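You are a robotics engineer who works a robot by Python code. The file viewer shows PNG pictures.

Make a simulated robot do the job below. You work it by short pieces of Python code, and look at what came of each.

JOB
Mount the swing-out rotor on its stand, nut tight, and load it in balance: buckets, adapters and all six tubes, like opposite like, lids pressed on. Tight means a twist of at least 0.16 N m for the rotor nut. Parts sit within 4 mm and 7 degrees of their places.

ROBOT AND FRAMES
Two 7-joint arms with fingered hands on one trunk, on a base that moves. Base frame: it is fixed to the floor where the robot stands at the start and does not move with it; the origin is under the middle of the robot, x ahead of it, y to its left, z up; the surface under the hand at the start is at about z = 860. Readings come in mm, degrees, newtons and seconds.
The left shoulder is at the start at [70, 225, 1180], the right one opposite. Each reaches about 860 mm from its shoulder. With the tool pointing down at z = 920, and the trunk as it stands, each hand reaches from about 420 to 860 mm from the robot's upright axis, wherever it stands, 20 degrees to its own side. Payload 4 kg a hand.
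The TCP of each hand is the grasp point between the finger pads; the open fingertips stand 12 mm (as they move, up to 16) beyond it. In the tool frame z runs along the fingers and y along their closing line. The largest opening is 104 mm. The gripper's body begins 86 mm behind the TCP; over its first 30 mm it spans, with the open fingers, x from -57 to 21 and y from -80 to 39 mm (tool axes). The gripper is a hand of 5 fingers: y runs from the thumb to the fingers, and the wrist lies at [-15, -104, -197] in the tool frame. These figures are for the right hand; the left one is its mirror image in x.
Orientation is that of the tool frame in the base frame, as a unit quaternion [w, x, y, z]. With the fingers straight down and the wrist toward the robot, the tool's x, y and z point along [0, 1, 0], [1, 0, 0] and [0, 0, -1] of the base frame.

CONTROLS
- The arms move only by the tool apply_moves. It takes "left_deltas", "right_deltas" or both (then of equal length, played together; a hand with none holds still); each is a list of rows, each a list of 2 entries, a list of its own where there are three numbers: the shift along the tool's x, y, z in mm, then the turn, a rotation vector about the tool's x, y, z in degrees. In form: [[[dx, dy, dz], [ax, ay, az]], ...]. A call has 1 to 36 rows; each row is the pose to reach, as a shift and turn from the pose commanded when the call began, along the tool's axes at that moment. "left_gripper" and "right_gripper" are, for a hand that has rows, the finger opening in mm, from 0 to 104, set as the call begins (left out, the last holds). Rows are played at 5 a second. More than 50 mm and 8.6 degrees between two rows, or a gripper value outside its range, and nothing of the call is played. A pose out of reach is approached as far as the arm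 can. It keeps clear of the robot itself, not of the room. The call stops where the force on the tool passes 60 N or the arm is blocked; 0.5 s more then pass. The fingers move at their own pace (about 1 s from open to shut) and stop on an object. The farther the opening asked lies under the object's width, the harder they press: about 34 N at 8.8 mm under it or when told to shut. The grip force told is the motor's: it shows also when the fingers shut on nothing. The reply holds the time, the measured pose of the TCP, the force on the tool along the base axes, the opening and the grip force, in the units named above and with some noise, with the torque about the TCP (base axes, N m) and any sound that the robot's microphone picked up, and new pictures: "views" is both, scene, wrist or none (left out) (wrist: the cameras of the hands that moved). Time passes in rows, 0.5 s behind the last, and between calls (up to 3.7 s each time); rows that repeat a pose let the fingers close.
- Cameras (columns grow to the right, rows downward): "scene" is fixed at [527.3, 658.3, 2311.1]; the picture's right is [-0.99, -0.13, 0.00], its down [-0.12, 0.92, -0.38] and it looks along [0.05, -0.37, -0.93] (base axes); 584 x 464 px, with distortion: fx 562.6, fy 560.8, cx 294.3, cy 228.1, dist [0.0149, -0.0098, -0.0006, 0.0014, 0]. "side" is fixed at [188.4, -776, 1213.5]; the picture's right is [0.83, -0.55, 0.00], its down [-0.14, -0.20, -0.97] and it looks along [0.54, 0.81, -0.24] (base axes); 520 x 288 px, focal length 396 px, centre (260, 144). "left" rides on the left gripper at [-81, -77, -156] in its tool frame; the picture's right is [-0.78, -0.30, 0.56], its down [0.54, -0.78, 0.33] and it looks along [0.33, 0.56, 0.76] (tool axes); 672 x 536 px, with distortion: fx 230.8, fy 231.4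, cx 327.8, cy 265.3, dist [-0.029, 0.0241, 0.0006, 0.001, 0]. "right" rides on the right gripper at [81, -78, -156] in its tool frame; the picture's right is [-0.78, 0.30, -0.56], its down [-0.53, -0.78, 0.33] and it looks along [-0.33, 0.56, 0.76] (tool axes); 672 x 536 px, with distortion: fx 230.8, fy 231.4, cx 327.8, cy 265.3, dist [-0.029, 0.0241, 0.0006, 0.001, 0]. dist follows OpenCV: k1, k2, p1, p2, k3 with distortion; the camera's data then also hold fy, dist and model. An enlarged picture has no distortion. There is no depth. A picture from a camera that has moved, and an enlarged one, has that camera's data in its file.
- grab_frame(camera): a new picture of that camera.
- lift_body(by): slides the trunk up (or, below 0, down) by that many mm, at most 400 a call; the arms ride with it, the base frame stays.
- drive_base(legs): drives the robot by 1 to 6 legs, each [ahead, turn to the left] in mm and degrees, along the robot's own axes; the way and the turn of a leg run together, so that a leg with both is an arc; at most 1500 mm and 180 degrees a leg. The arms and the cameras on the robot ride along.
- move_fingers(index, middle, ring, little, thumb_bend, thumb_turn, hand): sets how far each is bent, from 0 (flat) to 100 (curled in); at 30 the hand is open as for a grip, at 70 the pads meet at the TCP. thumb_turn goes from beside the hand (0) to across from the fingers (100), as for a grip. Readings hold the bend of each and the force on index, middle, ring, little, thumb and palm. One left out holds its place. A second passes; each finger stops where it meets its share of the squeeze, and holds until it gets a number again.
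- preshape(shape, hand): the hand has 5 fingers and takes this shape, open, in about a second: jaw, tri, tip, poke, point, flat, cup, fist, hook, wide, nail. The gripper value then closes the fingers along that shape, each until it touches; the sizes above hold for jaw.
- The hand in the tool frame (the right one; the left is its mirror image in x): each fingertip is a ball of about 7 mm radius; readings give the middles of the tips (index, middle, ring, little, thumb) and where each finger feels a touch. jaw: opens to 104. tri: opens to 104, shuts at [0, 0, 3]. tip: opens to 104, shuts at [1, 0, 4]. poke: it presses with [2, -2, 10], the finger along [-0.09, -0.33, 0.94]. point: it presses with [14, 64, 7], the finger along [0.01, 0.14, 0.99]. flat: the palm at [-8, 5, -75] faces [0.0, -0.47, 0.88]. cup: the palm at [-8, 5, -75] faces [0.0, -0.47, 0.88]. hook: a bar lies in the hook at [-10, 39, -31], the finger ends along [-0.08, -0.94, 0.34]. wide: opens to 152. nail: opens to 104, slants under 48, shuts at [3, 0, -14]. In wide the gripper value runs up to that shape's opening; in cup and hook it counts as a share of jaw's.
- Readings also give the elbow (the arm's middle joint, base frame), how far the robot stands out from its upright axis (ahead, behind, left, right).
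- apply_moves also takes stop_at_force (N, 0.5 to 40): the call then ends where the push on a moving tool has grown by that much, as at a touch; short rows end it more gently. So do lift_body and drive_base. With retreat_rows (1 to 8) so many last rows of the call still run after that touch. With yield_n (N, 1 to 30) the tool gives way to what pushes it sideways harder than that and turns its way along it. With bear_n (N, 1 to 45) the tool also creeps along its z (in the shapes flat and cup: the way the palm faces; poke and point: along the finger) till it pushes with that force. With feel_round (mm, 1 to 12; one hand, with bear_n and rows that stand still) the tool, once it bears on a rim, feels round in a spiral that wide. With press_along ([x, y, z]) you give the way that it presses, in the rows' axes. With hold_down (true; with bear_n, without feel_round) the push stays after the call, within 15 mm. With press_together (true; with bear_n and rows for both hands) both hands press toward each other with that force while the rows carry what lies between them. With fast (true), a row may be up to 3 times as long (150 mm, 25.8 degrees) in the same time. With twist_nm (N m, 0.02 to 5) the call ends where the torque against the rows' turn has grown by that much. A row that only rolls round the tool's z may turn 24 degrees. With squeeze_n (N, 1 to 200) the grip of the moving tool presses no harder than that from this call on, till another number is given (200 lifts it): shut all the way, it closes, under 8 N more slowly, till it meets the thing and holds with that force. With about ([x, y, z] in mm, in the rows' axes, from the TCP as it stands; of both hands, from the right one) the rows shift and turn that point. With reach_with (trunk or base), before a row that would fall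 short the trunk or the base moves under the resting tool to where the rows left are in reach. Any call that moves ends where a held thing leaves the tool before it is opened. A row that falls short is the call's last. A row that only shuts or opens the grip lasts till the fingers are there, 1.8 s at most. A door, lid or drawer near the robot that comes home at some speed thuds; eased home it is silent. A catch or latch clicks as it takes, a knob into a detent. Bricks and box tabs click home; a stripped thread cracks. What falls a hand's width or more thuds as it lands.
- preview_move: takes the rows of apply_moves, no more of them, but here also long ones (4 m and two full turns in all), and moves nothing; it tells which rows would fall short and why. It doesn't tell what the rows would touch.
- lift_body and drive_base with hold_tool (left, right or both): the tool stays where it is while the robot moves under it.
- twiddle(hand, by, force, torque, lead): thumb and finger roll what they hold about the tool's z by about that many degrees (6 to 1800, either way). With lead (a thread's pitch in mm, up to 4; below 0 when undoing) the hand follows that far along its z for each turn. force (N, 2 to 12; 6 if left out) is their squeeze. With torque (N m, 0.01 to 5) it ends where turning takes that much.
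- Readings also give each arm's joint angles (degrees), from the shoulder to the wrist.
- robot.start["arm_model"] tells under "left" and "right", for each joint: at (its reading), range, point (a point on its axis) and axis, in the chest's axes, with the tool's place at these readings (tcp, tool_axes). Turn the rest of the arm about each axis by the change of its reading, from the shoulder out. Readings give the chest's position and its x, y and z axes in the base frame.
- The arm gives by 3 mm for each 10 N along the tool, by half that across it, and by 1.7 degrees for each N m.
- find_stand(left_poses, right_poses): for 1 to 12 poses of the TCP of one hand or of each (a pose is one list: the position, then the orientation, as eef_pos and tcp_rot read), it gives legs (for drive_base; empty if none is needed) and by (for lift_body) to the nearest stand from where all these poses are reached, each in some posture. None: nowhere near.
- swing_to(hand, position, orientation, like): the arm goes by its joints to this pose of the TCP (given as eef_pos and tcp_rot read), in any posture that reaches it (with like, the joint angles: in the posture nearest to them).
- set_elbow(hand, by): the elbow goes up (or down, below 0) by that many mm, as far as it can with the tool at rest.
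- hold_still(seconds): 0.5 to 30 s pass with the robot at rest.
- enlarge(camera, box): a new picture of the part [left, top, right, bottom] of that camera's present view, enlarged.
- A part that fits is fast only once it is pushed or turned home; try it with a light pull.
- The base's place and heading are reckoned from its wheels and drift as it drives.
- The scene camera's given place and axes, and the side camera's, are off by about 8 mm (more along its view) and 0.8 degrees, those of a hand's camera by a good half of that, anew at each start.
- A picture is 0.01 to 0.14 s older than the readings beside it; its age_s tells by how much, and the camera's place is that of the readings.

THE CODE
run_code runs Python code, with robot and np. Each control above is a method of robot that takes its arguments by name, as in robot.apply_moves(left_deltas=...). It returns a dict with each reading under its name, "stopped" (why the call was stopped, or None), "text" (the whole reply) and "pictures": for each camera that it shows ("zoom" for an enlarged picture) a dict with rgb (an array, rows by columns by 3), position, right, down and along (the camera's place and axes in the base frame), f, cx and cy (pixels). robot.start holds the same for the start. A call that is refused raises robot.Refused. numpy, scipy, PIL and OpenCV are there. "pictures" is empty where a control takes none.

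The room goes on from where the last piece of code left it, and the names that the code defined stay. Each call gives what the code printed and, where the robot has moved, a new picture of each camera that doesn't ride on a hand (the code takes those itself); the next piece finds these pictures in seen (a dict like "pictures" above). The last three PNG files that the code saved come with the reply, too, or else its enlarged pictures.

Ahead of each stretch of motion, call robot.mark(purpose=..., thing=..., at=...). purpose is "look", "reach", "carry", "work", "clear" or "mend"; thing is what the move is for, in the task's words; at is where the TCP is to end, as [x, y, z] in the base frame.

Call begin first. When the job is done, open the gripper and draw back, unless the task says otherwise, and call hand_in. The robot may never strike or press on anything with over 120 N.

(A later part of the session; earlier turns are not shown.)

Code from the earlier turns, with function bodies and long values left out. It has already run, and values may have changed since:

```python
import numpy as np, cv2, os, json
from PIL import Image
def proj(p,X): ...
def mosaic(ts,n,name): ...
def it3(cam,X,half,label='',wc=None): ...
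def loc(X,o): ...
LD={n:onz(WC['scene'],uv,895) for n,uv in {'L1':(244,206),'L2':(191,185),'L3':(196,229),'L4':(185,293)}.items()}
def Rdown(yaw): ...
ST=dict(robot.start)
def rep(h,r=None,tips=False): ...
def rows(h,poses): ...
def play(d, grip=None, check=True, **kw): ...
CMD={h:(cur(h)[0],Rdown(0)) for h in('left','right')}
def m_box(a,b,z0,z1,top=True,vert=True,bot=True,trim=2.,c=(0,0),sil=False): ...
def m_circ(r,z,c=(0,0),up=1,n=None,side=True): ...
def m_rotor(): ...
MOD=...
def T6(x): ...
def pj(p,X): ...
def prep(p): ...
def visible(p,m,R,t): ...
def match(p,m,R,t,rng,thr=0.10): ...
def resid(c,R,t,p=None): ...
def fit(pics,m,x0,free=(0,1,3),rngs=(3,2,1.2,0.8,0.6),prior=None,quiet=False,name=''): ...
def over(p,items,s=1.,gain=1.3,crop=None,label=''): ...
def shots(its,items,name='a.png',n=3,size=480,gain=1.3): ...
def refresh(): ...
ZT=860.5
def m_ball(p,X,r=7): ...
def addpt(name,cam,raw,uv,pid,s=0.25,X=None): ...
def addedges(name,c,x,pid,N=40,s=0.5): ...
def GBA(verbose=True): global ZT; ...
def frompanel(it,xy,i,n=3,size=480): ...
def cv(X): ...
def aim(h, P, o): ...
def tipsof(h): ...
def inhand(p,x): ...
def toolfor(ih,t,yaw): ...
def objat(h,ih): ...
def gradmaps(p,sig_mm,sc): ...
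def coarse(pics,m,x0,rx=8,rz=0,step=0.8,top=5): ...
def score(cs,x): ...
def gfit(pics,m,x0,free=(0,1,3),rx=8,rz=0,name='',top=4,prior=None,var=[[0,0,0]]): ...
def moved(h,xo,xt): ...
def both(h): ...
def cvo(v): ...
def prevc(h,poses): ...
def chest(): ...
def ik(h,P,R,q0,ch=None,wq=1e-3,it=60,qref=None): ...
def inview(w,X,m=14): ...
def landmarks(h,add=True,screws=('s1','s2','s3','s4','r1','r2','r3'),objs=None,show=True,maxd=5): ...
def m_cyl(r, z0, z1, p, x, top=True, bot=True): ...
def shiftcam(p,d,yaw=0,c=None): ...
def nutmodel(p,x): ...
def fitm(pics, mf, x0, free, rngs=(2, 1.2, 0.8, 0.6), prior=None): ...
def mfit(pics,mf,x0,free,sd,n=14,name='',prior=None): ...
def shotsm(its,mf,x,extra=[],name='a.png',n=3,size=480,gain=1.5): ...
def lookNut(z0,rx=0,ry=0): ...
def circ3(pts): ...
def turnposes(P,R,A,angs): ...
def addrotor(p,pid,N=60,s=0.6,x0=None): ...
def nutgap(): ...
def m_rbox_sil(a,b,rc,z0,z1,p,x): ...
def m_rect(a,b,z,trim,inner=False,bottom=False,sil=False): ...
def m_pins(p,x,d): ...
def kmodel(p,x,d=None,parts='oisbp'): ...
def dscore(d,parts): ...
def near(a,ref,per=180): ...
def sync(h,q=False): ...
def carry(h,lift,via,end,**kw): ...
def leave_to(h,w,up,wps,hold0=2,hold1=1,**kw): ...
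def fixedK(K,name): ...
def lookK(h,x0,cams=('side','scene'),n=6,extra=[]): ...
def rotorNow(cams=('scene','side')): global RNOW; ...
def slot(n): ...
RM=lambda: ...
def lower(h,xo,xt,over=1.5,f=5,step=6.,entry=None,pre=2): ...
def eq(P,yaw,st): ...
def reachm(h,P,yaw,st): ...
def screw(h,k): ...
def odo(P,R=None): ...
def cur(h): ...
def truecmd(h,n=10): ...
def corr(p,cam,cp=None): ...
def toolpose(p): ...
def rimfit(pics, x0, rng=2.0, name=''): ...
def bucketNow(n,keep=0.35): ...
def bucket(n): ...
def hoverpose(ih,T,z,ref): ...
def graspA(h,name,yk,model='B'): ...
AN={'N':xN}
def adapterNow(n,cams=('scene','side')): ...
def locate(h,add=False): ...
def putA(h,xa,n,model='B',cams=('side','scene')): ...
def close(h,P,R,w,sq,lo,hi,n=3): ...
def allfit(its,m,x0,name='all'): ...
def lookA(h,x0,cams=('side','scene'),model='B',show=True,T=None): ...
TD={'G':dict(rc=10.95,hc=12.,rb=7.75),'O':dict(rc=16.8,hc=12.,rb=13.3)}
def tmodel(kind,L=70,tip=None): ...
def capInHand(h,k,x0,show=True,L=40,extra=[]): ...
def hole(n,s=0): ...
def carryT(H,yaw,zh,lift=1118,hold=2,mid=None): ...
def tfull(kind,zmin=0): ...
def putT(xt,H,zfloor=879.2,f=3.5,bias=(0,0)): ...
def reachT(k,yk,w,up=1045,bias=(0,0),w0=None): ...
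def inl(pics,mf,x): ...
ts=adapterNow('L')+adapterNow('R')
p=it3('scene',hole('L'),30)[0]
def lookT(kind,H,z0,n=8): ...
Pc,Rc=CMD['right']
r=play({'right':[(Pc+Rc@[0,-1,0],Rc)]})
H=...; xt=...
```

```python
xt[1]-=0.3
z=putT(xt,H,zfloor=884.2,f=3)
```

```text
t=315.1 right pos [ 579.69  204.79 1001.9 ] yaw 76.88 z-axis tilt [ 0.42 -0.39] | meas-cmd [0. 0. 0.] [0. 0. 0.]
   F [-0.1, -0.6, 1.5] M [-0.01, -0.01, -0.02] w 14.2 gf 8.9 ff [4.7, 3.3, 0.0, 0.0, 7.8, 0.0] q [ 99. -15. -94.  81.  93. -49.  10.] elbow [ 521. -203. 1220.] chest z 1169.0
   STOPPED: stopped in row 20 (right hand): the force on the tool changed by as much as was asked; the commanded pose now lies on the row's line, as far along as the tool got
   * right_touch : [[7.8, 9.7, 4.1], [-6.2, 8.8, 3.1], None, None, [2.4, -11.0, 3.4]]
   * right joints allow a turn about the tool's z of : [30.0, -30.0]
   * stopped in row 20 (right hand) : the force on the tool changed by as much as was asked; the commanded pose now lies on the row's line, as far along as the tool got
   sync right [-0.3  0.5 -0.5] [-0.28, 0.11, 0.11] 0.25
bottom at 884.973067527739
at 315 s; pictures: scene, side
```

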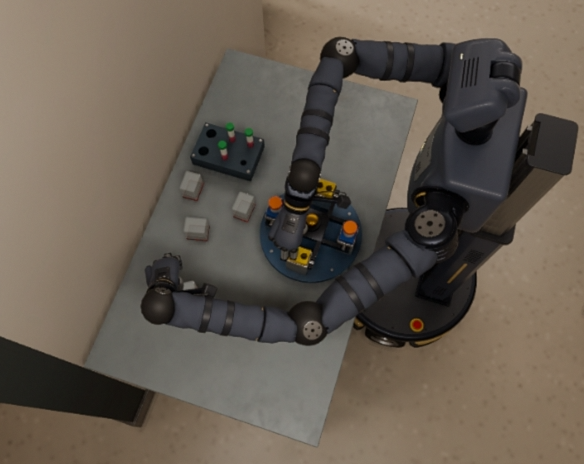

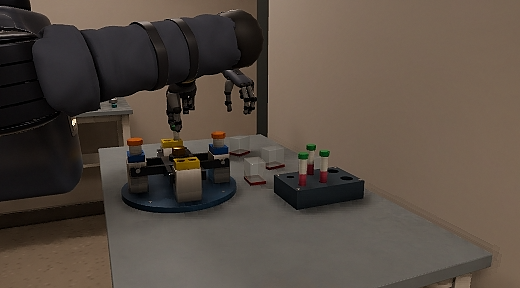

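```python
def resid_now(h):
    c=toolpose(corr(robot.grab_frame(camera=h)['pictures'][h],h,np.zeros(6)))[0]; return (c+cur(h)[0])/2-CMD[h][0]
def gripT(IH,n=5):
    Pc,Rc=CMD['right']; d=IH[1].copy(); d[2]=0; d+=0.5*(Rc.T@resid_now('right'))*[1,1,0]; d[1]+=0.4; print('shift',d)
    close('right',Pc+Rc@d,Rc,2,8.5,10,24,n=n)
x,IH=reachT('G3',62,36,bias=(-0.5,0))
fx=rotorNow(); ts=adapterNow('L')+adapterNow('R'); mosaic(ts,4,'b.png')
```

```text
t=319.7 right pos [809.15 -73.22 977.8 ] yaw 61.94 z-axis tilt [ 0.22 -0.06] | meas-cmd [1.45 0.45 0.04] [-0.06 -0.22 -0.06]
   F [-0.4, -0.5, 0.4] M [0.01, -0.02, 0.0] w 35.6 gf 0.2 ff [0.0, 0.0, 0.1, 0.1, 0.0, 0.1] q [ 89.  10. -86.  58. 104. -59. -29.] elbow [ 512. -344. 1164.] chest z 1168.6
   * right joints allow a turn about the tool's z of : [130.0, -30.0]
   cam-cmd [1.  0.9 0.1] read-cmd [1.4 0.4 0. ]
G3 hand [808.82 -73.69 980.28   0.     0.78  -0.55] 90 [('right', 105, 124)]
G3 hand [808.82 -73.69 980.28   0.     0.78  -0.55] 90 [('right', 105, 124)]
G3 hand [808.82 -73.69 980.28   0.     0.78  -0.55] 90 [('right', 105, 124)]
in hand [-0.6 -0.8 -2.5]
rotor fixed [542.39 109.33 921.11 -12.85   0.     0.  ] d [-0. -0.  0.] score 661 alt [] [('scene', 393, 816), ('side', 426, 848)]
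adapter L [563.87 207.08 879.2  167.7    0.     0.  ] d [-0.35  0.73  0.86] score 155 alt [] [('scene', 77, 122), ('side', 109, 122)]
adapter R [520.42  11.44 879.2  347.25   0.     0.  ] d [ 0.06 -0.22 -0.22] score 149 alt [] [('scene', 87, 122), ('side', 74, 122)]
at 320 s; pictures: scene, side, a.png, b.png
```

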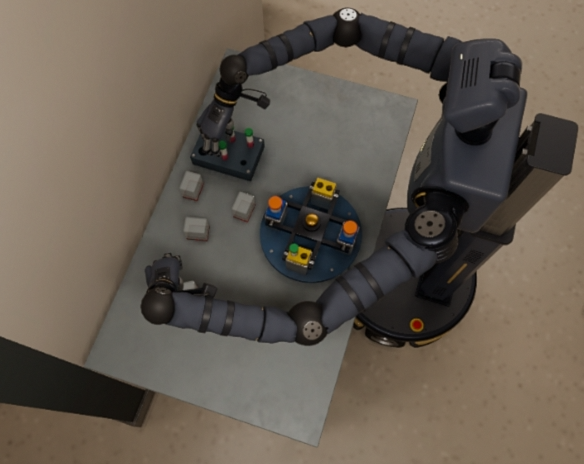

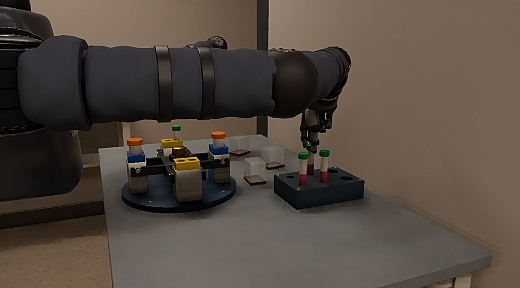

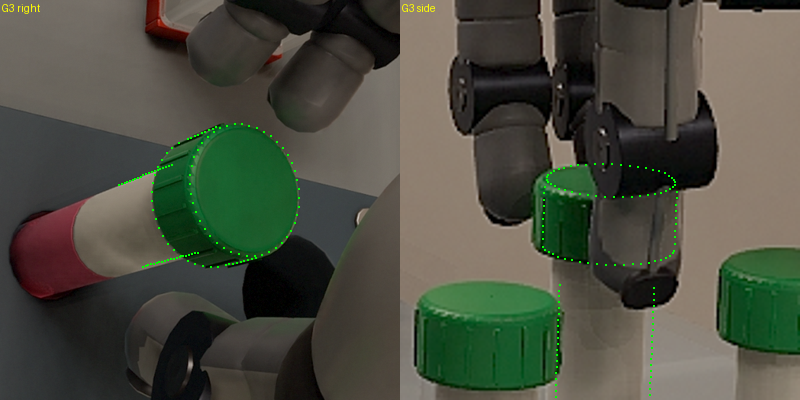

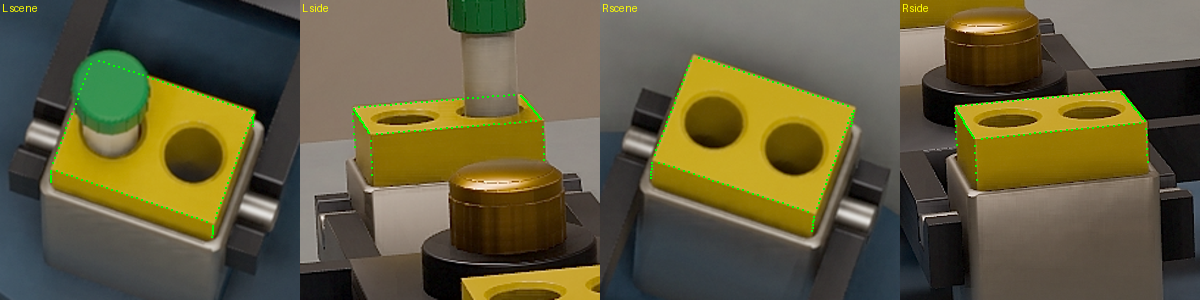

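```python
gripT(IH)
H=hole('L',12.7); print(H)
robot.mark(purpose='carry',thing='green tube',at=[float(H[0]),float(H[1]),1001.])
carryT(H,77,1089,lift=1132,mid=[([H[0]+8,H[1]-70,1136],76)])
xt=lookT('G',H,971.5)
```

```text
shift [-0.9  0.2  0. ]
t=321.8 right pos [808.95 -74.62 977.3 ] yaw 61.94 z-axis tilt [ 0.22 -0.06] | meas-cmd [ 0.3  -0.71 -0.46] [-0.06 -0.22 -0.06]
   F [0.0, -0.5, -1.2] M [0.01, 0.01, 0.01] w 16.5 gf 6.1 ff [3.0, 2.3, 0.0, 0.0, 4.6, 0.0] q [ 89.  10. -86.  58. 104. -59. -29.] elbow [ 512. -344. 1164.] chest z 1168.6
   tips [[8.2, 13.5, 3.7], [-9.1, 13.3, 3.1], [-24.5, -7.3, -61.9], [-35.8, -6.9, -67.8], [0.1, -18.5, 2.7]]
   * left_mean force : [0.03, -0.05, 0.01]
   * right_mean force : [0.1, 0.19, -0.19]
   * right_touch : [[6.3, 8.3, 3.7], [-5.6, 8.2, 3.5], None, None, [-0.3, -12.1, 1.8]]
   * right joints allow a turn about the tool's z of : [130.0, -30.0]
[551.5 209.8 966.6]
t=326.4 right pos [ 551.8   208.76 1088.  ] yaw 77.22 z-axis tilt [0. 0.] | meas-cmd [ 0.34 -1.02 -1.  ] [0.   0.   0.22]
   F [0.3, -0.6, 0.2] M [-0.01, 0.0, 0.01] w 16.5 gf 6.1 ff [2.8, 2.3, 0.1, 0.1, 4.6, 0.0] q [111. -14. -89.  83. 104. -52.  12.] elbow [ 504. -203. 1287.] chest z 1171.7
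   tips [[9.0, 13.3, 4.1], [-9.2, 13.0, 4.4], [-25.1, -3.9, -64.2], [-36.9, -4.9, -69.5], [-0.4, -18.4, 2.0]]
   * left_mean force : [-0.17, -0.06, -0.2]
   * right_mean force : [-0.16, -0.34, 0.0]
   * right_touch : [[6.1, 7.9, 3.5], [-6.7, 8.1, 4.1], None, None, [0.0, -11.9, 2.0]]
   * right joints allow a turn about the tool's z of : [20.0, -30.0]
  rotor right [543.35 110.27 922.5  -12.76   0.     0.  ] d [0.96 0.93 1.4  0.09] score 325 alt [] [('right', 414, 652)]
   true-cmd [ 0.1 -1.1 -2.1]
tube all [550.99 204.51 971.69   0.    -1.21  -0.33] 472 [('right', 228, 293), ('side', 237, 286), ('scene', 120, 293)]
tube all [550.99 204.51 971.71   0.    -1.21  -0.33] 472 [('right', 228, 293), ('side', 237, 286), ('scene', 120, 293)]
tube all [550.98 204.52 971.66   0.    -1.23  -0.3 ] 471 [('right', 232, 293), ('side', 234, 286), ('scene', 116, 293)]
[0.78, 0.83, 0.41]
tube fixed [551.18 205.25 972.13   0.    -0.05  -0.67] 310 [('side', 232, 286), ('scene', 135, 293)]
tube fixed [551.18 205.25 972.13   0.    -0.05  -0.67] 310 [('side', 232, 286), ('scene', 135, 293)]
tube fixed [551.18 205.25 972.13   0.    -0.05  -0.67] 310 [('side', 231, 286), ('scene', 135, 293)]
fixed-all [0.2 0.7 0.4]
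off [-0.3 -4.5  5.5]
at 326 s; pictures: scene, side, a.png
```

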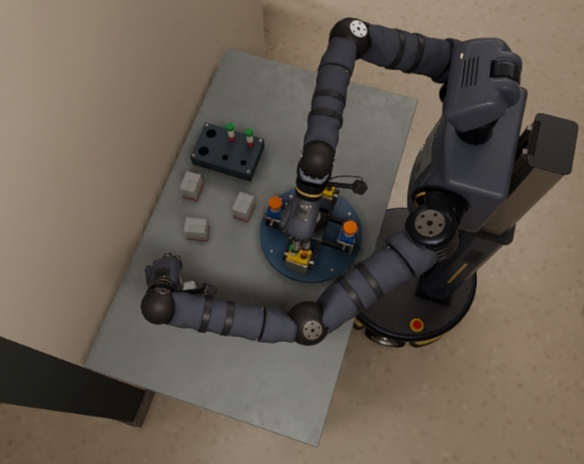

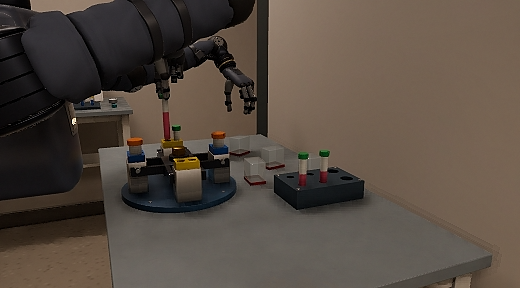

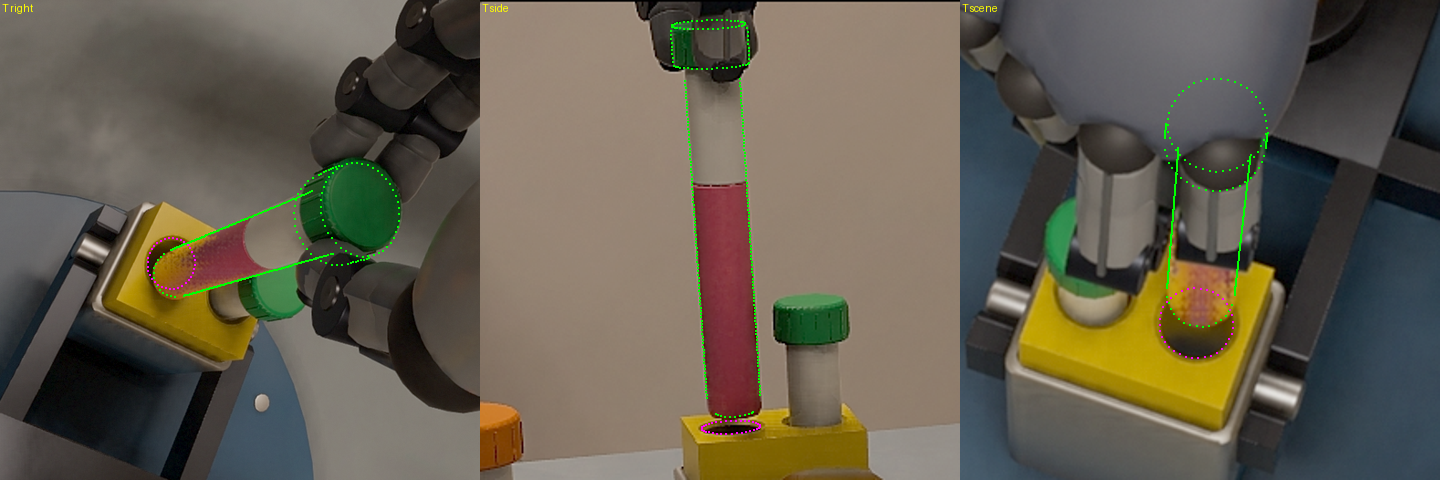

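```python
print(H, xt)
z=putT(xt,H,zfloor=884.2,f=3)
print(z)
```

```text
[551.5 209.8 966.6] [551.2 205.2 972.1   0.   -0.   -0.7]
t=332.0 right pos [ 553.41  212.86 1000.  ] yaw 77.10 z-axis tilt [-0.46  0.05] | meas-cmd [0. 0. 0.] [0. 0. 0.]
   F [0.0, -0.2, 2.2] M [-0.05, 0.02, -0.04] w 16.5 gf 7.6 ff [3.8, 2.8, 0.0, 0.0, 6.1, 0.0] q [ 98. -15. -92.  85.  90. -50.  16.] elbow [ 521. -202. 1212.] chest z 1168.2
   STOPPED: stopped in row 21 (right hand): the force on the tool changed by as much as was asked; the commanded pose now lies on the row's line, as far along as the tool got
   * right_touch : [[5.8, 7.6, 3.7], [-7.1, 8.0, 4.4], None, None, [-0.2, -12.5, 3.0]]
   * right joints allow a turn about the tool's z of : [30.0, -40.0]
   * stopped in row 21 (right hand) : the force on the tool changed by as much as was asked; the commanded pose now lies on the row's line, as far along as the tool got
   sync right [-0.3  0.6  0.6] [0.03, 0.17, -0.07] 0.23
bottom at 884.1345178152272
884.1345178152272
at 332 s; pictures: scene, side
```

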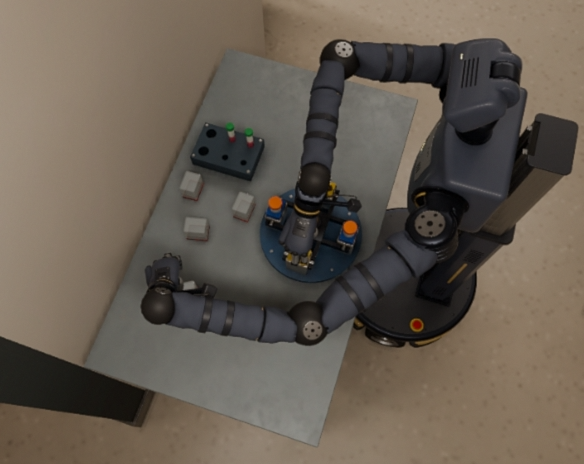

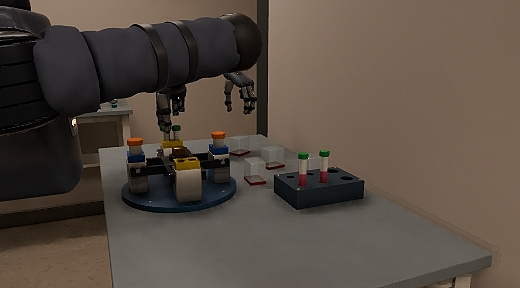

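```python
x,IH=reachT('G2',77,36,bias=(-0.5,0))
fx=rotorNow(); a=adapterNow('R'); print(AN['R'], hole('R',12.7), hole('R',-12.7))
```

```text
t=336.4 right pos [ 743.12 -123.95  978.1 ] yaw 77.22 z-axis tilt [-0.11  0.01] | meas-cmd [ 0.29 -2.3   0.38] [0.01 0.11 0.22]
   F [0.6, 0.3, 0.2] M [-0.03, -0.02, 0.01] w 36.4 gf 0.0 ff [0.0, 0.1, 0.0, 0.0, 0.0, 0.1] q [ 87.  22. -84.  73. 110. -65. -42.] elbow [ 483. -412. 1157.] chest z 1168.1
   * right joints allow a turn about the tool's z of : [200.0, -60.0]
   cam-cmd [-0.6 -1.6 -0.8] read-cmd [ 0.3 -2.3  0.4]
G2 hand [ 742.88 -122.12  979.55    0.     -0.37   -0.35] 83 [('right', 101, 124)]
G2 hand [ 742.89 -122.12  979.55    0.     -0.37   -0.35] 83 [('right', 99, 124)]
G2 hand [ 742.89 -122.12  979.55    0.     -0.37   -0.35] 83 [('right', 99, 124)]
in hand [-0.4  1.3 -2.7]
rotor fixed [542.39 109.34 921.11 -12.85   0.     0.  ] d [ 0.01  0.01 -0.  ] score 662 alt [] [('scene', 409, 816), ('side', 419, 848)]
adapter R [520.41  11.45 879.2  347.25   0.     0.  ] d [ 0.04 -0.23 -0.21] score 148 alt [] [('scene', 83, 122), ('side', 74, 122)]
[520.4  11.4 879.2 347.2   0.    0. ] [532.8   8.6 966.6] [508.   14.3 966.6]
at 336 s; pictures: scene, side, a.png
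```

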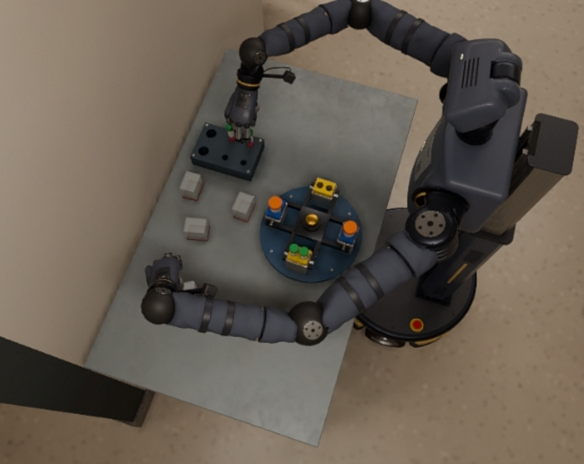

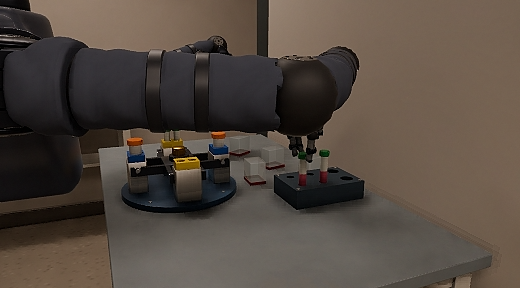

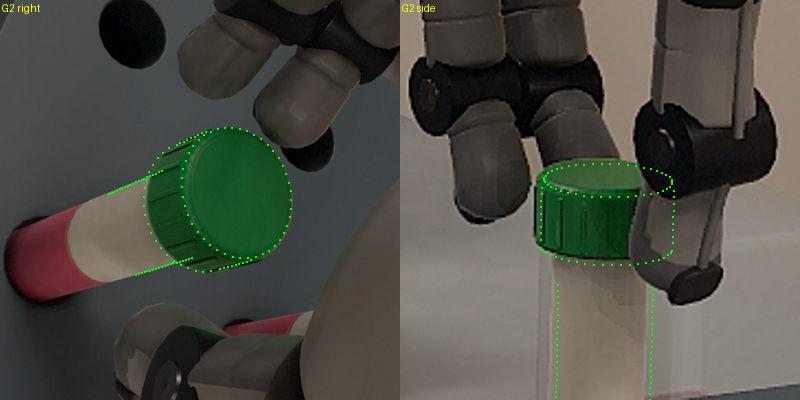

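```python
p0=robot.start['pictures']
print(p0.keys())
ims=[]
for c in ['side','scene']:
    p=p0[c]; uv=proj(corr(p,c),np.array([800,-100,930.]))[0]
    im=Image.fromarray(p['rgb']).crop((int(uv[0]-50),int(uv[1]-45),int(uv[0]+50),int(uv[1]+45))).resize((700,630),Image.BICUBIC); ims.append(im)
mosaic(ims,2,'a.png')
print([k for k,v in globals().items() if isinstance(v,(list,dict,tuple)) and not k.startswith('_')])
```

```text
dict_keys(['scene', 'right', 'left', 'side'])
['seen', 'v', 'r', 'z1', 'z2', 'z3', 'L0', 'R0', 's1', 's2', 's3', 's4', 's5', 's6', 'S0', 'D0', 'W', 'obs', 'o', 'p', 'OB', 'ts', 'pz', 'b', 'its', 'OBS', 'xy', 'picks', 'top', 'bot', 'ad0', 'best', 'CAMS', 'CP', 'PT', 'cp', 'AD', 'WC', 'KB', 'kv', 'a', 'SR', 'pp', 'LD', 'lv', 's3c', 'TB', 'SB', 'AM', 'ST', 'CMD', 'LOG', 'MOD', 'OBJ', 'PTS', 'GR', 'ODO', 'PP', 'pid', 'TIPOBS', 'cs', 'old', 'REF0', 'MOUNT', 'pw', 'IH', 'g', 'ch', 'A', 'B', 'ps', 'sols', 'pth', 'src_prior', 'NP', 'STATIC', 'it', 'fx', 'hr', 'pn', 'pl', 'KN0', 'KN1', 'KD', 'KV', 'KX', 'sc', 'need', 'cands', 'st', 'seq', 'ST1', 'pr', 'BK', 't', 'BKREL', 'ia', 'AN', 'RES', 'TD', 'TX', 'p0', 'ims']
at 336 s; pictures: a.png
```

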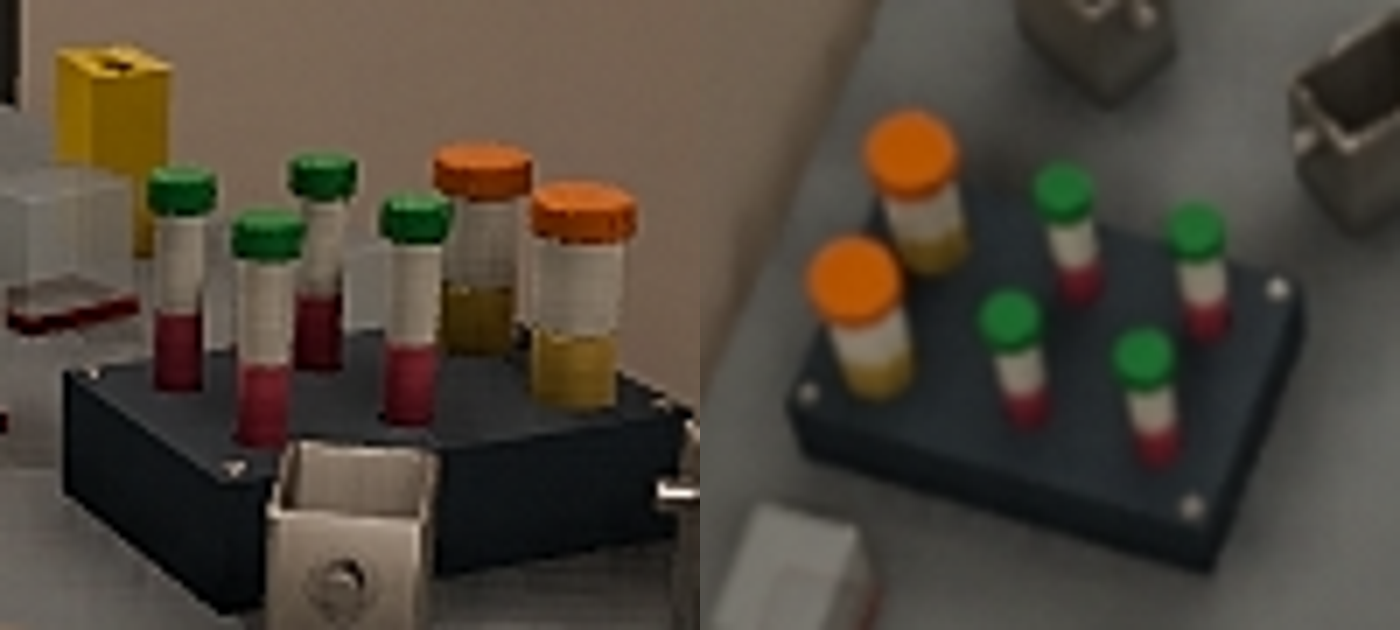

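```python
gripT(IH)
H=hole('R',12.7)
robot.mark(purpose='carry',thing='green tube',at=[float(H[0]),float(H[1]),1001.])
carryT(H+Rdown(77)@[0,2.0,0],77,1089,lift=1110)
xt=lookT('G',H,971.5)
```

```text
shift [-0.5  0.7  0. ]
t=338.5 right pos [ 743.62 -122.05  977.4 ] yaw 77.22 z-axis tilt [-0.11  0.01] | meas-cmd [ 0.12 -0.95 -0.32] [0.01 0.11 0.22]
   F [0.2, 0.1, -0.7] M [0.0, 0.0, -0.03] w 16.5 gf 7.4 ff [3.2, 3.5, 0.0, 0.0, 5.9, 0.1] q [ 87.  22. -84.  73. 110. -65. -42.] elbow [ 487. -410. 1153.] chest z 1168.7
   tips [[7.1, 15.7, 4.6], [-8.9, 12.8, 3.7], [-25.1, -5.8, -64.1], [-35.1, -7.7, -69.1], [0.0, -17.3, 3.6]]
   * left_mean force : [-0.16, 0.21, 0.13]
   * right_mean force : [-0.05, 0.03, 0.41]
   * right_touch : [[6.8, 9.8, 3.8], [-4.2, 8.8, 4.1], None, None, [0.8, -11.4, 3.0]]
   * right joints allow a turn about the tool's z of : [200.0, -60.0]
t=341.9 right pos [ 534.77    9.81 1087.  ] yaw 77.22 z-axis tilt [-0.11  0.01] | meas-cmd [ 1.53 -0.79 -2.  ] [0.01 0.11 0.22]
   F [-0.3, 0.3, 0.1] M [-0.01, 0.02, -0.01] w 14.9 gf 8.2 ff [3.5, 3.6, 0.0, 0.0, 7.0, 0.0] q [104.  20. -83. 114. 102. -59.   9.] elbow [ 479. -398. 1246.] chest z 1169.2
   tips [[9.3, 14.0, 4.2], [-7.7, 11.4, 4.7], [-24.9, -4.8, -65.4], [-36.6, -5.3, -69.7], [0.0, -15.8, 3.1]]
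   * left_mean force : [-0.09, 0.15, 0.25]
   * right_mean force : [0.07, 0.19, -0.4]
   * right_touch : [[7.9, 10.4, 3.7], [-5.3, 9.1, 4.4], None, None, [0.6, -10.6, 2.8]]
   * right joints allow a turn about the tool's z of : [150.0, -170.0]
  rotor right [542.5  108.82 921.08 -12.8    0.     0.  ] d [ 0.11 -0.52 -0.03  0.05] score 353 alt [] [('right', 444, 778)]
   true-cmd [ 0.8  1.2 -2.7]
tube all [531.61   8.65 969.29   0.    -1.54   0.25] 473 [('right', 205, 293), ('side', 211, 288), ('scene', 144, 294)]
tube all [531.61   8.65 969.3    0.    -1.54   0.25] 473 [('right', 203, 293), ('side', 212, 288), ('scene', 143, 294)]
tube all [531.61   8.65 969.29   0.    -1.53   0.24] 473 [('right', 201, 293), ('side', 210, 288), ('scene', 142, 294)]
[0.69, 0.73, 0.49]
tube fixed [531.73   8.91 969.83   0.    -0.62  -0.15] 295 [('side', 209, 288), ('scene', 146, 294)]
tube fixed [531.61   8.61 969.33   0.    -1.71   0.31] 294 [('side', 212, 288), ('scene', 147, 294)]
tube fixed [531.71   8.84 969.72   0.    -0.86  -0.07] 288 [('side', 210, 288), ('scene', 139, 294)]
fixed-all [0.1 0.3 0.5]
off [-1.1  0.3  3.2]
at 342 s; pictures: scene, side, a.png
```

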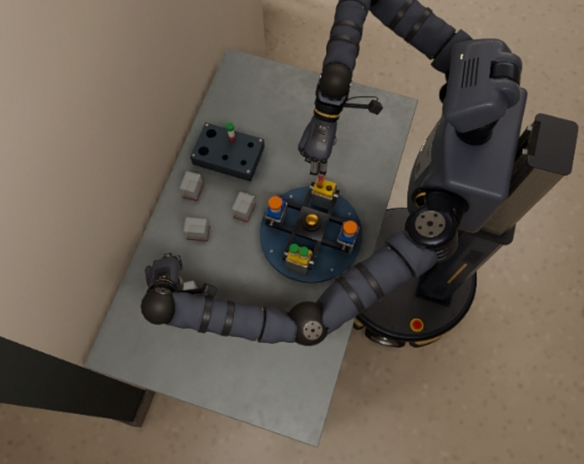

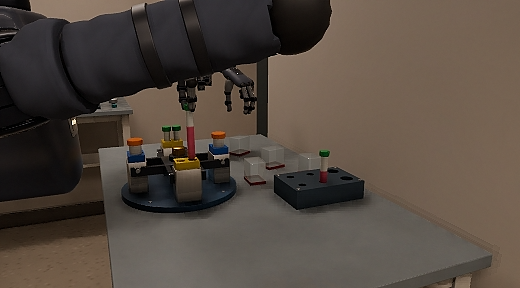

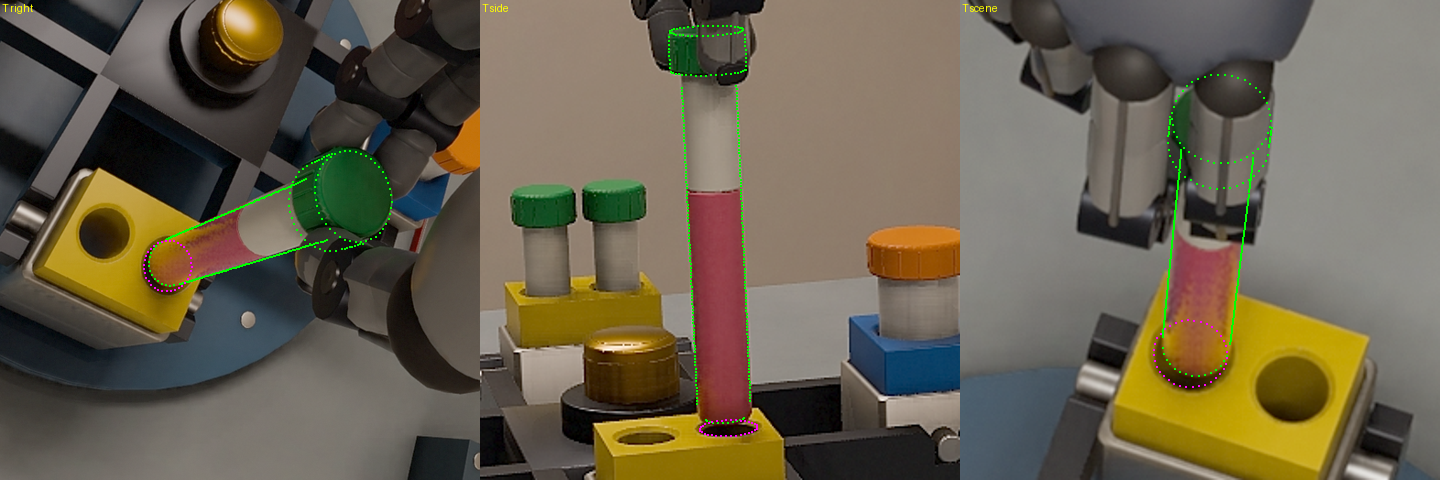

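```python
z=putT(xt,H,zfloor=884.2,f=3,bias=(0.4,0))
```

```text
t=347.3 right pos [ 536.17   10.4  1002.5 ] yaw 77.22 z-axis tilt [-0.18  0.48] | meas-cmd [0. 0. 0.] [0. 0. 0.]
   F [-0.4, -0.4, 1.4] M [-0.02, 0.02, -0.01] w 15.3 gf 8.1 ff [4.0, 4.7, 0.0, 0.1, 7.2, 0.1] q [ 96.  21. -91. 118.  89. -52.  12.] elbow [ 488. -404. 1204.] chest z 1167.8
   STOPPED: stopped in row 20 (right hand): the force on the tool changed by as much as was asked; the commanded pose now lies on the row's line, as far along as the tool got
   * right_touch : [[7.6, 9.8, 3.9], [-5.2, 7.9, 1.9], None, None, [1.1, -11.1, 3.0]]
   * right joints allow a turn about the tool's z of : [150.0, -180.0]
   * stopped in row 20 (right hand) : the force on the tool changed by as much as was asked; the commanded pose now lies on the row's line, as far along as the tool got
   sync right [-0.8 -0.7  0.1] [0.13, 0.0, -0.23] 0.41
bottom at 885.326256943286
at 347 s; pictures: scene, side
```

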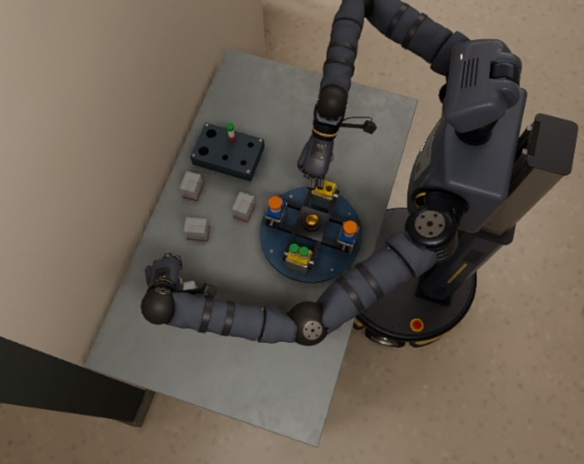

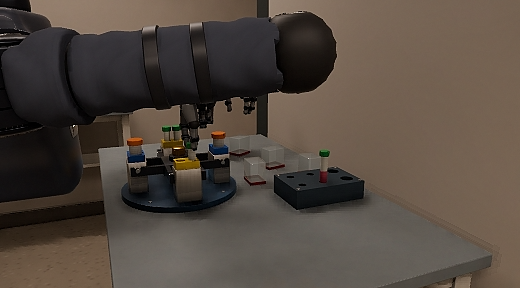

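```python
x,IH=reachT('G1',62,36,bias=(-0.5,0))
fx=rotorNow(); a=adapterNow('R'); print(AN['R'], hole('R',12.7), hole('R',-12.7))
```

```text
t=351.4 right pos [ 797.29 -134.59  975.2 ] yaw 62.19 z-axis tilt [0.03 0.11] | meas-cmd [ 1.13 -2.41 -2.72] [ 0.11 -0.03  0.19]
   F [0.4, 0.3, 0.8] M [0.01, -0.03, 0.0] w 35.7 gf 0.0 ff [0.0, 0.0, 0.0, 0.0, 0.0, 0.0] q [ 87.  19. -84.  64. 104. -60. -32.] elbow [ 495. -391. 1161.] chest z 1173.4
   * right joints allow a turn about the tool's z of : [150.0, -40.0]
   cam-cmd [ 1.7 -1.7 -1.8] read-cmd [ 1.1 -2.4 -2.7]
G1 hand [ 798.02 -132.28  980.15    0.     -1.35   -0.21] 81 [('right', 99, 124)]
G1 hand [ 798.01 -132.28  980.15    0.     -1.35   -0.21] 81 [('right', 97, 124)]
G1 hand [ 798.02 -132.28  980.15    0.     -1.35   -0.21] 81 [('right', 97, 124)]
in hand [ 0.6  1.5 -4. ]
rotor fixed [542.36 109.33 921.11 -12.84   0.     0.  ] d [-0.03 -0.01  0.01] score 643 alt [] [('scene', 394, 816), ('side', 403, 848)]
adapter R [520.45  11.94 879.2  347.7    0.     0.  ] d [0.1  0.27 0.23] score 135 alt [] [('scene', 73, 122), ('side', 67, 122)]
[520.5  11.9 879.2 347.7   0.    0. ] [532.9   9.2 966.6] [508.   14.6 966.6]
at 351 s; pictures: scene, side, a.png
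```

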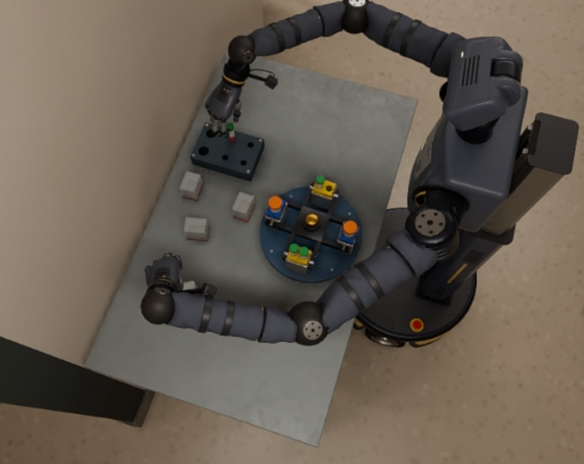

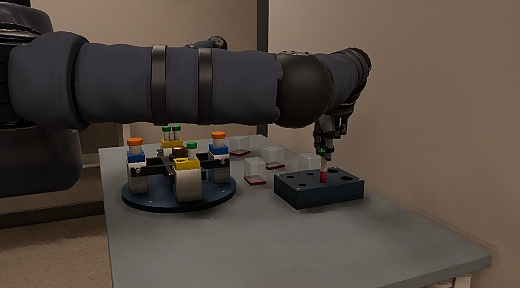

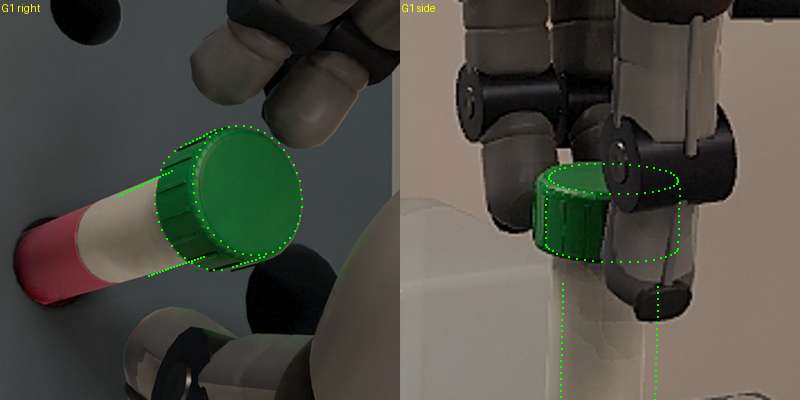

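```python
gripT(IH)
H=hole('R',-12.7)
robot.mark(purpose='carry',thing='green tube',at=[float(H[0]),float(H[1]),1001.])
Hc=H+Rdown(77)@[0,1.5,0]
carryT(Hc,77,1090,lift=1122,mid=[([Hc[0]+10,Hc[1]-70,1126],77)])
xt=lookT('G',H,971.5)
```

```text
shift [-0.5  1.3  0. ]
t=352.9 right pos [ 797.59 -132.29  977.1 ] yaw 62.19 z-axis tilt [0.17 0.19] | meas-cmd [ 0.38 -1.07 -0.82] [ 0.19 -0.17  0.19]
   F [0.6, 0.9, 1.0] M [0.06, 0.0, 0.05] w 11.9 gf 6.3 ff [4.3, 1.7, 0.1, 0.0, 6.4, 0.1] q [ 87.  18. -84.  64. 104. -60. -32.] elbow [ 492. -386. 1161.] chest z 1173.4
   tips [[9.2, 13.1, 4.8], [-8.8, 12.6, 4.5], [-24.5, -7.1, -58.5], [-35.9, -8.1, -64.4], [0.3, -16.9, 3.3]]
   * left_mean force : [-0.18, 0.2, 0.06]
   * right_mean force : [-0.1, -0.1, 0.27]
   * right_touch : [[6.2, 8.4, 4.8], [-6.9, 7.5, 3.8], None, None, [-0.6, -11.6, 2.8]]
   * right joints allow a turn about the tool's z of : [150.0, -40.0]
t=357.0 right pos [ 509.29   17.87 1089.7 ] yaw 76.76 z-axis tilt [-0.21  0.14] | meas-cmd [ 0.91  1.77 -0.3 ] [ 0.14  0.21 -0.24]
   F [0.5, 0.4, 0.5] M [0.01, 0.01, -0.03] w 11.5 gf 8.7 ff [7.2, 2.8, 0.0, 0.0, 9.2, 0.1] q [105.  20. -82. 119.  99. -58.  15.] elbow [ 478. -398. 1260.] chest z 1175.7
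   tips [[8.1, 11.9, 5.5], [-8.8, 12.6, 4.5], [-25.0, -4.7, -65.9], [-37.1, -5.8, -69.9], [-0.5, -16.7, 2.7]]
   * left_mean force : [-0.04, 0.05, -0.17]
   * right_mean force : [-0.14, 0.2, -0.16]
   * right_touch : [[6.4, 7.8, 3.5], [-7.3, 8.0, 4.2], None, None, [-0.8, -11.5, 3.8]]
   * right joints allow a turn about the tool's z of : [140.0, -180.0]
  rotor right [542.52 108.91 922.33 -12.91   0.     0.  ] d [ 0.16 -0.42  1.23 -0.08] score 325 alt [] [('right', 406, 777)]
   true-cmd [ 0.5  1.9 -1.3]
tube all [511.28  14.87 972.64   0.    -0.73  -1.5 ] 444 [('right', 245, 293), ('side', 209, 289), ('scene', 118, 293)]
tube all [511.27  14.87 972.72   0.    -0.69  -1.5 ] 440 [('right', 241, 293), ('side', 208, 289), ('scene', 116, 293)]
tube all [511.27  14.87 972.73   0.    -0.69  -1.5 ] 440 [('right', 243, 293), ('side', 209, 289), ('scene', 115, 293)]
[0.84, 0.73, 0.39]
tube fixed [511.21  14.65 972.16   0.    -2.3   -0.86] 280 [('side', 205, 288), ('scene', 131, 293)]
tube fixed [511.22  14.68 972.19   0.    -2.07  -0.94] 278 [('side', 208, 289), ('scene', 128, 293)]
tube fixed [511.25  14.71 972.24   0.    -1.77  -1.08] 273 [('side', 212, 289), ('scene', 115, 293)]
fixed-all [-0.1 -0.2 -0.5]
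off [3.2 0.  5.6]
at 357 s; pictures: scene, side, a.png
```

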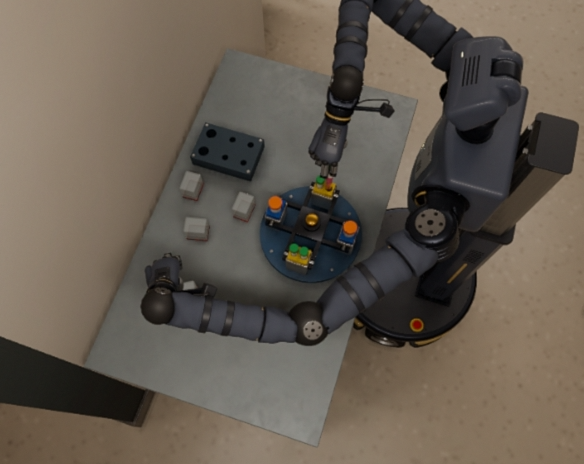

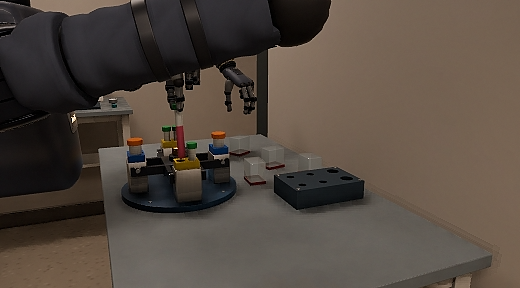

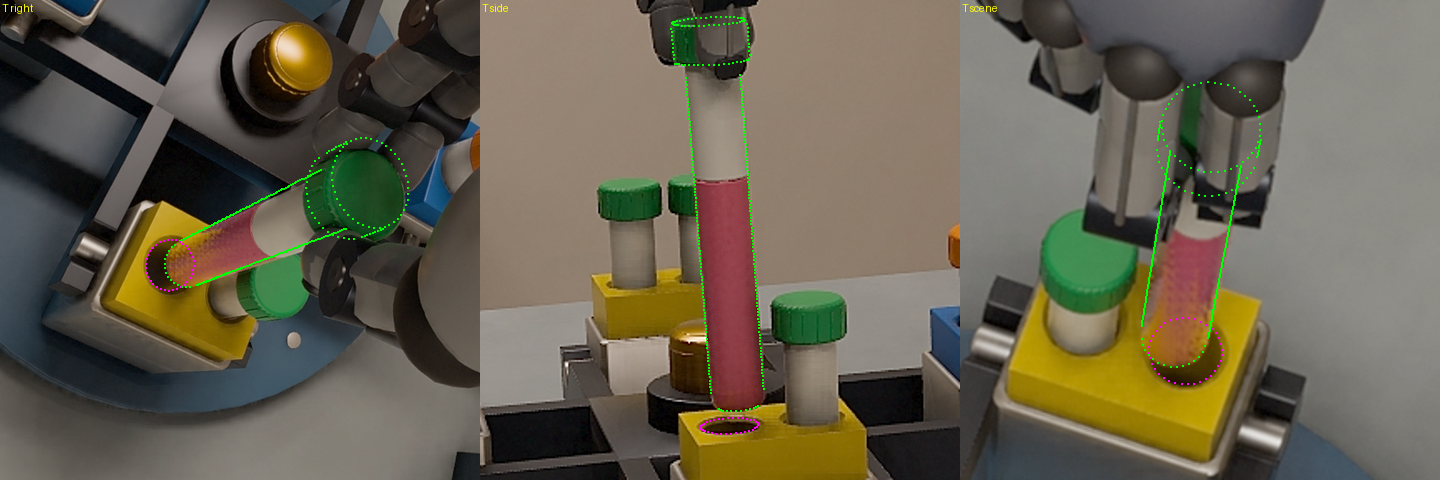

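```python
xt=np.array([511.25,14.8,972.5,0,-0.9,-1.4])
z=putT(xt,H,zfloor=884.2,f=3,bias=(0.3,-0.2))
```

```text
t=362.6 right pos [ 509.29   15.07 1001.9 ] yaw 76.74 z-axis tilt [-1.27  0.96] | meas-cmd [0. 0. 0.] [0. 0. 0.]
   F [0.3, -0.6, 1.2] M [-0.01, -0.01, -0.01] w 10.7 gf 8.7 ff [7.1, 2.3, 0.0, 0.0, 8.5, 0.0] q [ 96.  21. -91. 122.  86. -51.  18.] elbow [ 489. -399. 1210.] chest z 1177.2
   STOPPED: stopped in row 21 (right hand): the force on the tool changed by as much as was asked; the commanded pose now lies on the row's line, as far along as the tool got
   * right_touch : [[5.4, 8.7, 4.1], [-5.9, 7.5, 4.2], None, None, [-0.6, -11.8, 2.8]]
   * right joints allow a turn about the tool's z of : [150.0, -190.0]
   * stopped in row 21 (right hand) : the force on the tool changed by as much as was asked; the commanded pose now lies on the row's line, as far along as the tool got
   sync right [-0.5 -0.   0.3] [-0.09, 0.16, 0.26] 0.29
bottom at 884.6999999999999
at 363 s; pictures: scene, side
```

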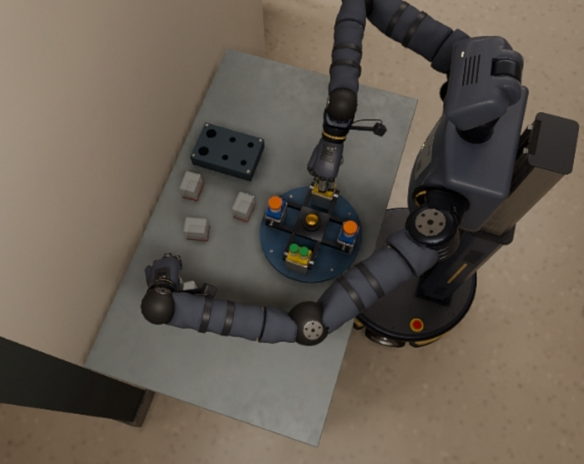

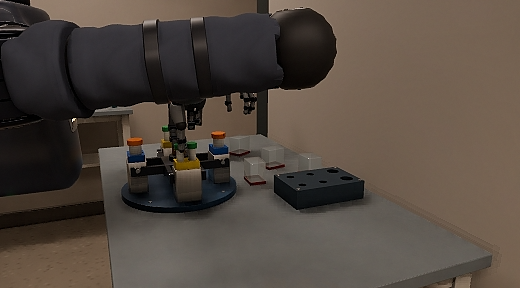

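```python
refresh()
LX={}
its_all=[]
for k in ['L1','L2','L3','L4']:
    v=cvo(LD[k]); 
    its=[it3(c,[v[0],v[1],890],55,k) for c in ['scene','side']+(['left'] if k in('L3','L4') else [])]
    x,cs=gfit([i[0] for i in its],MOD['lid'],[v[0],v[1],ZT,v[2]],free=(0,1,3),rx=4,name=k)
    LX[k]=x
    its_all+= [over(p,[(MOD['lid'],x)],400/(2*rad),1.5,(uv,rad),lb).resize((400,400)) for p,uv,rad,lb in its]
mosaic(its_all,4,'a.png')
print(MOD['lid'][:,:3].min(0),MOD['lid'][:,:3].max(0))
```

```text
L1 [734.11  63.71 860.73  76.28   0.     0.  ] d [-0.13  0.28 -0.03] score 119 alt [93] [('scene', 61, 61), ('side', 61, 61)]
L2 [887.57  19.46 860.73  81.27   0.     0.  ] d [-0.74  0.09 -0.5 ] score 61 alt [59] [('scene', 61, 61)]
L3 [849.4  144.49 860.73   2.15   0.     0.  ] d [-0.96  0.02  0.03] score 147 alt [125] [('scene', 61, 61), ('side', 50, 61), ('left', 61, 61)]
L4 [843.97 323.35 860.73  19.95   0.     0.  ] d [ 0.09 -1.92  0.22] score 85 alt [65] [('scene', 2, 61), ('side', 26, 61), ('left', 60, 61)]
[-28.8 -21.9   0. ] [28.8 21.9  0. ]
at 363 s; pictures: a.png
```

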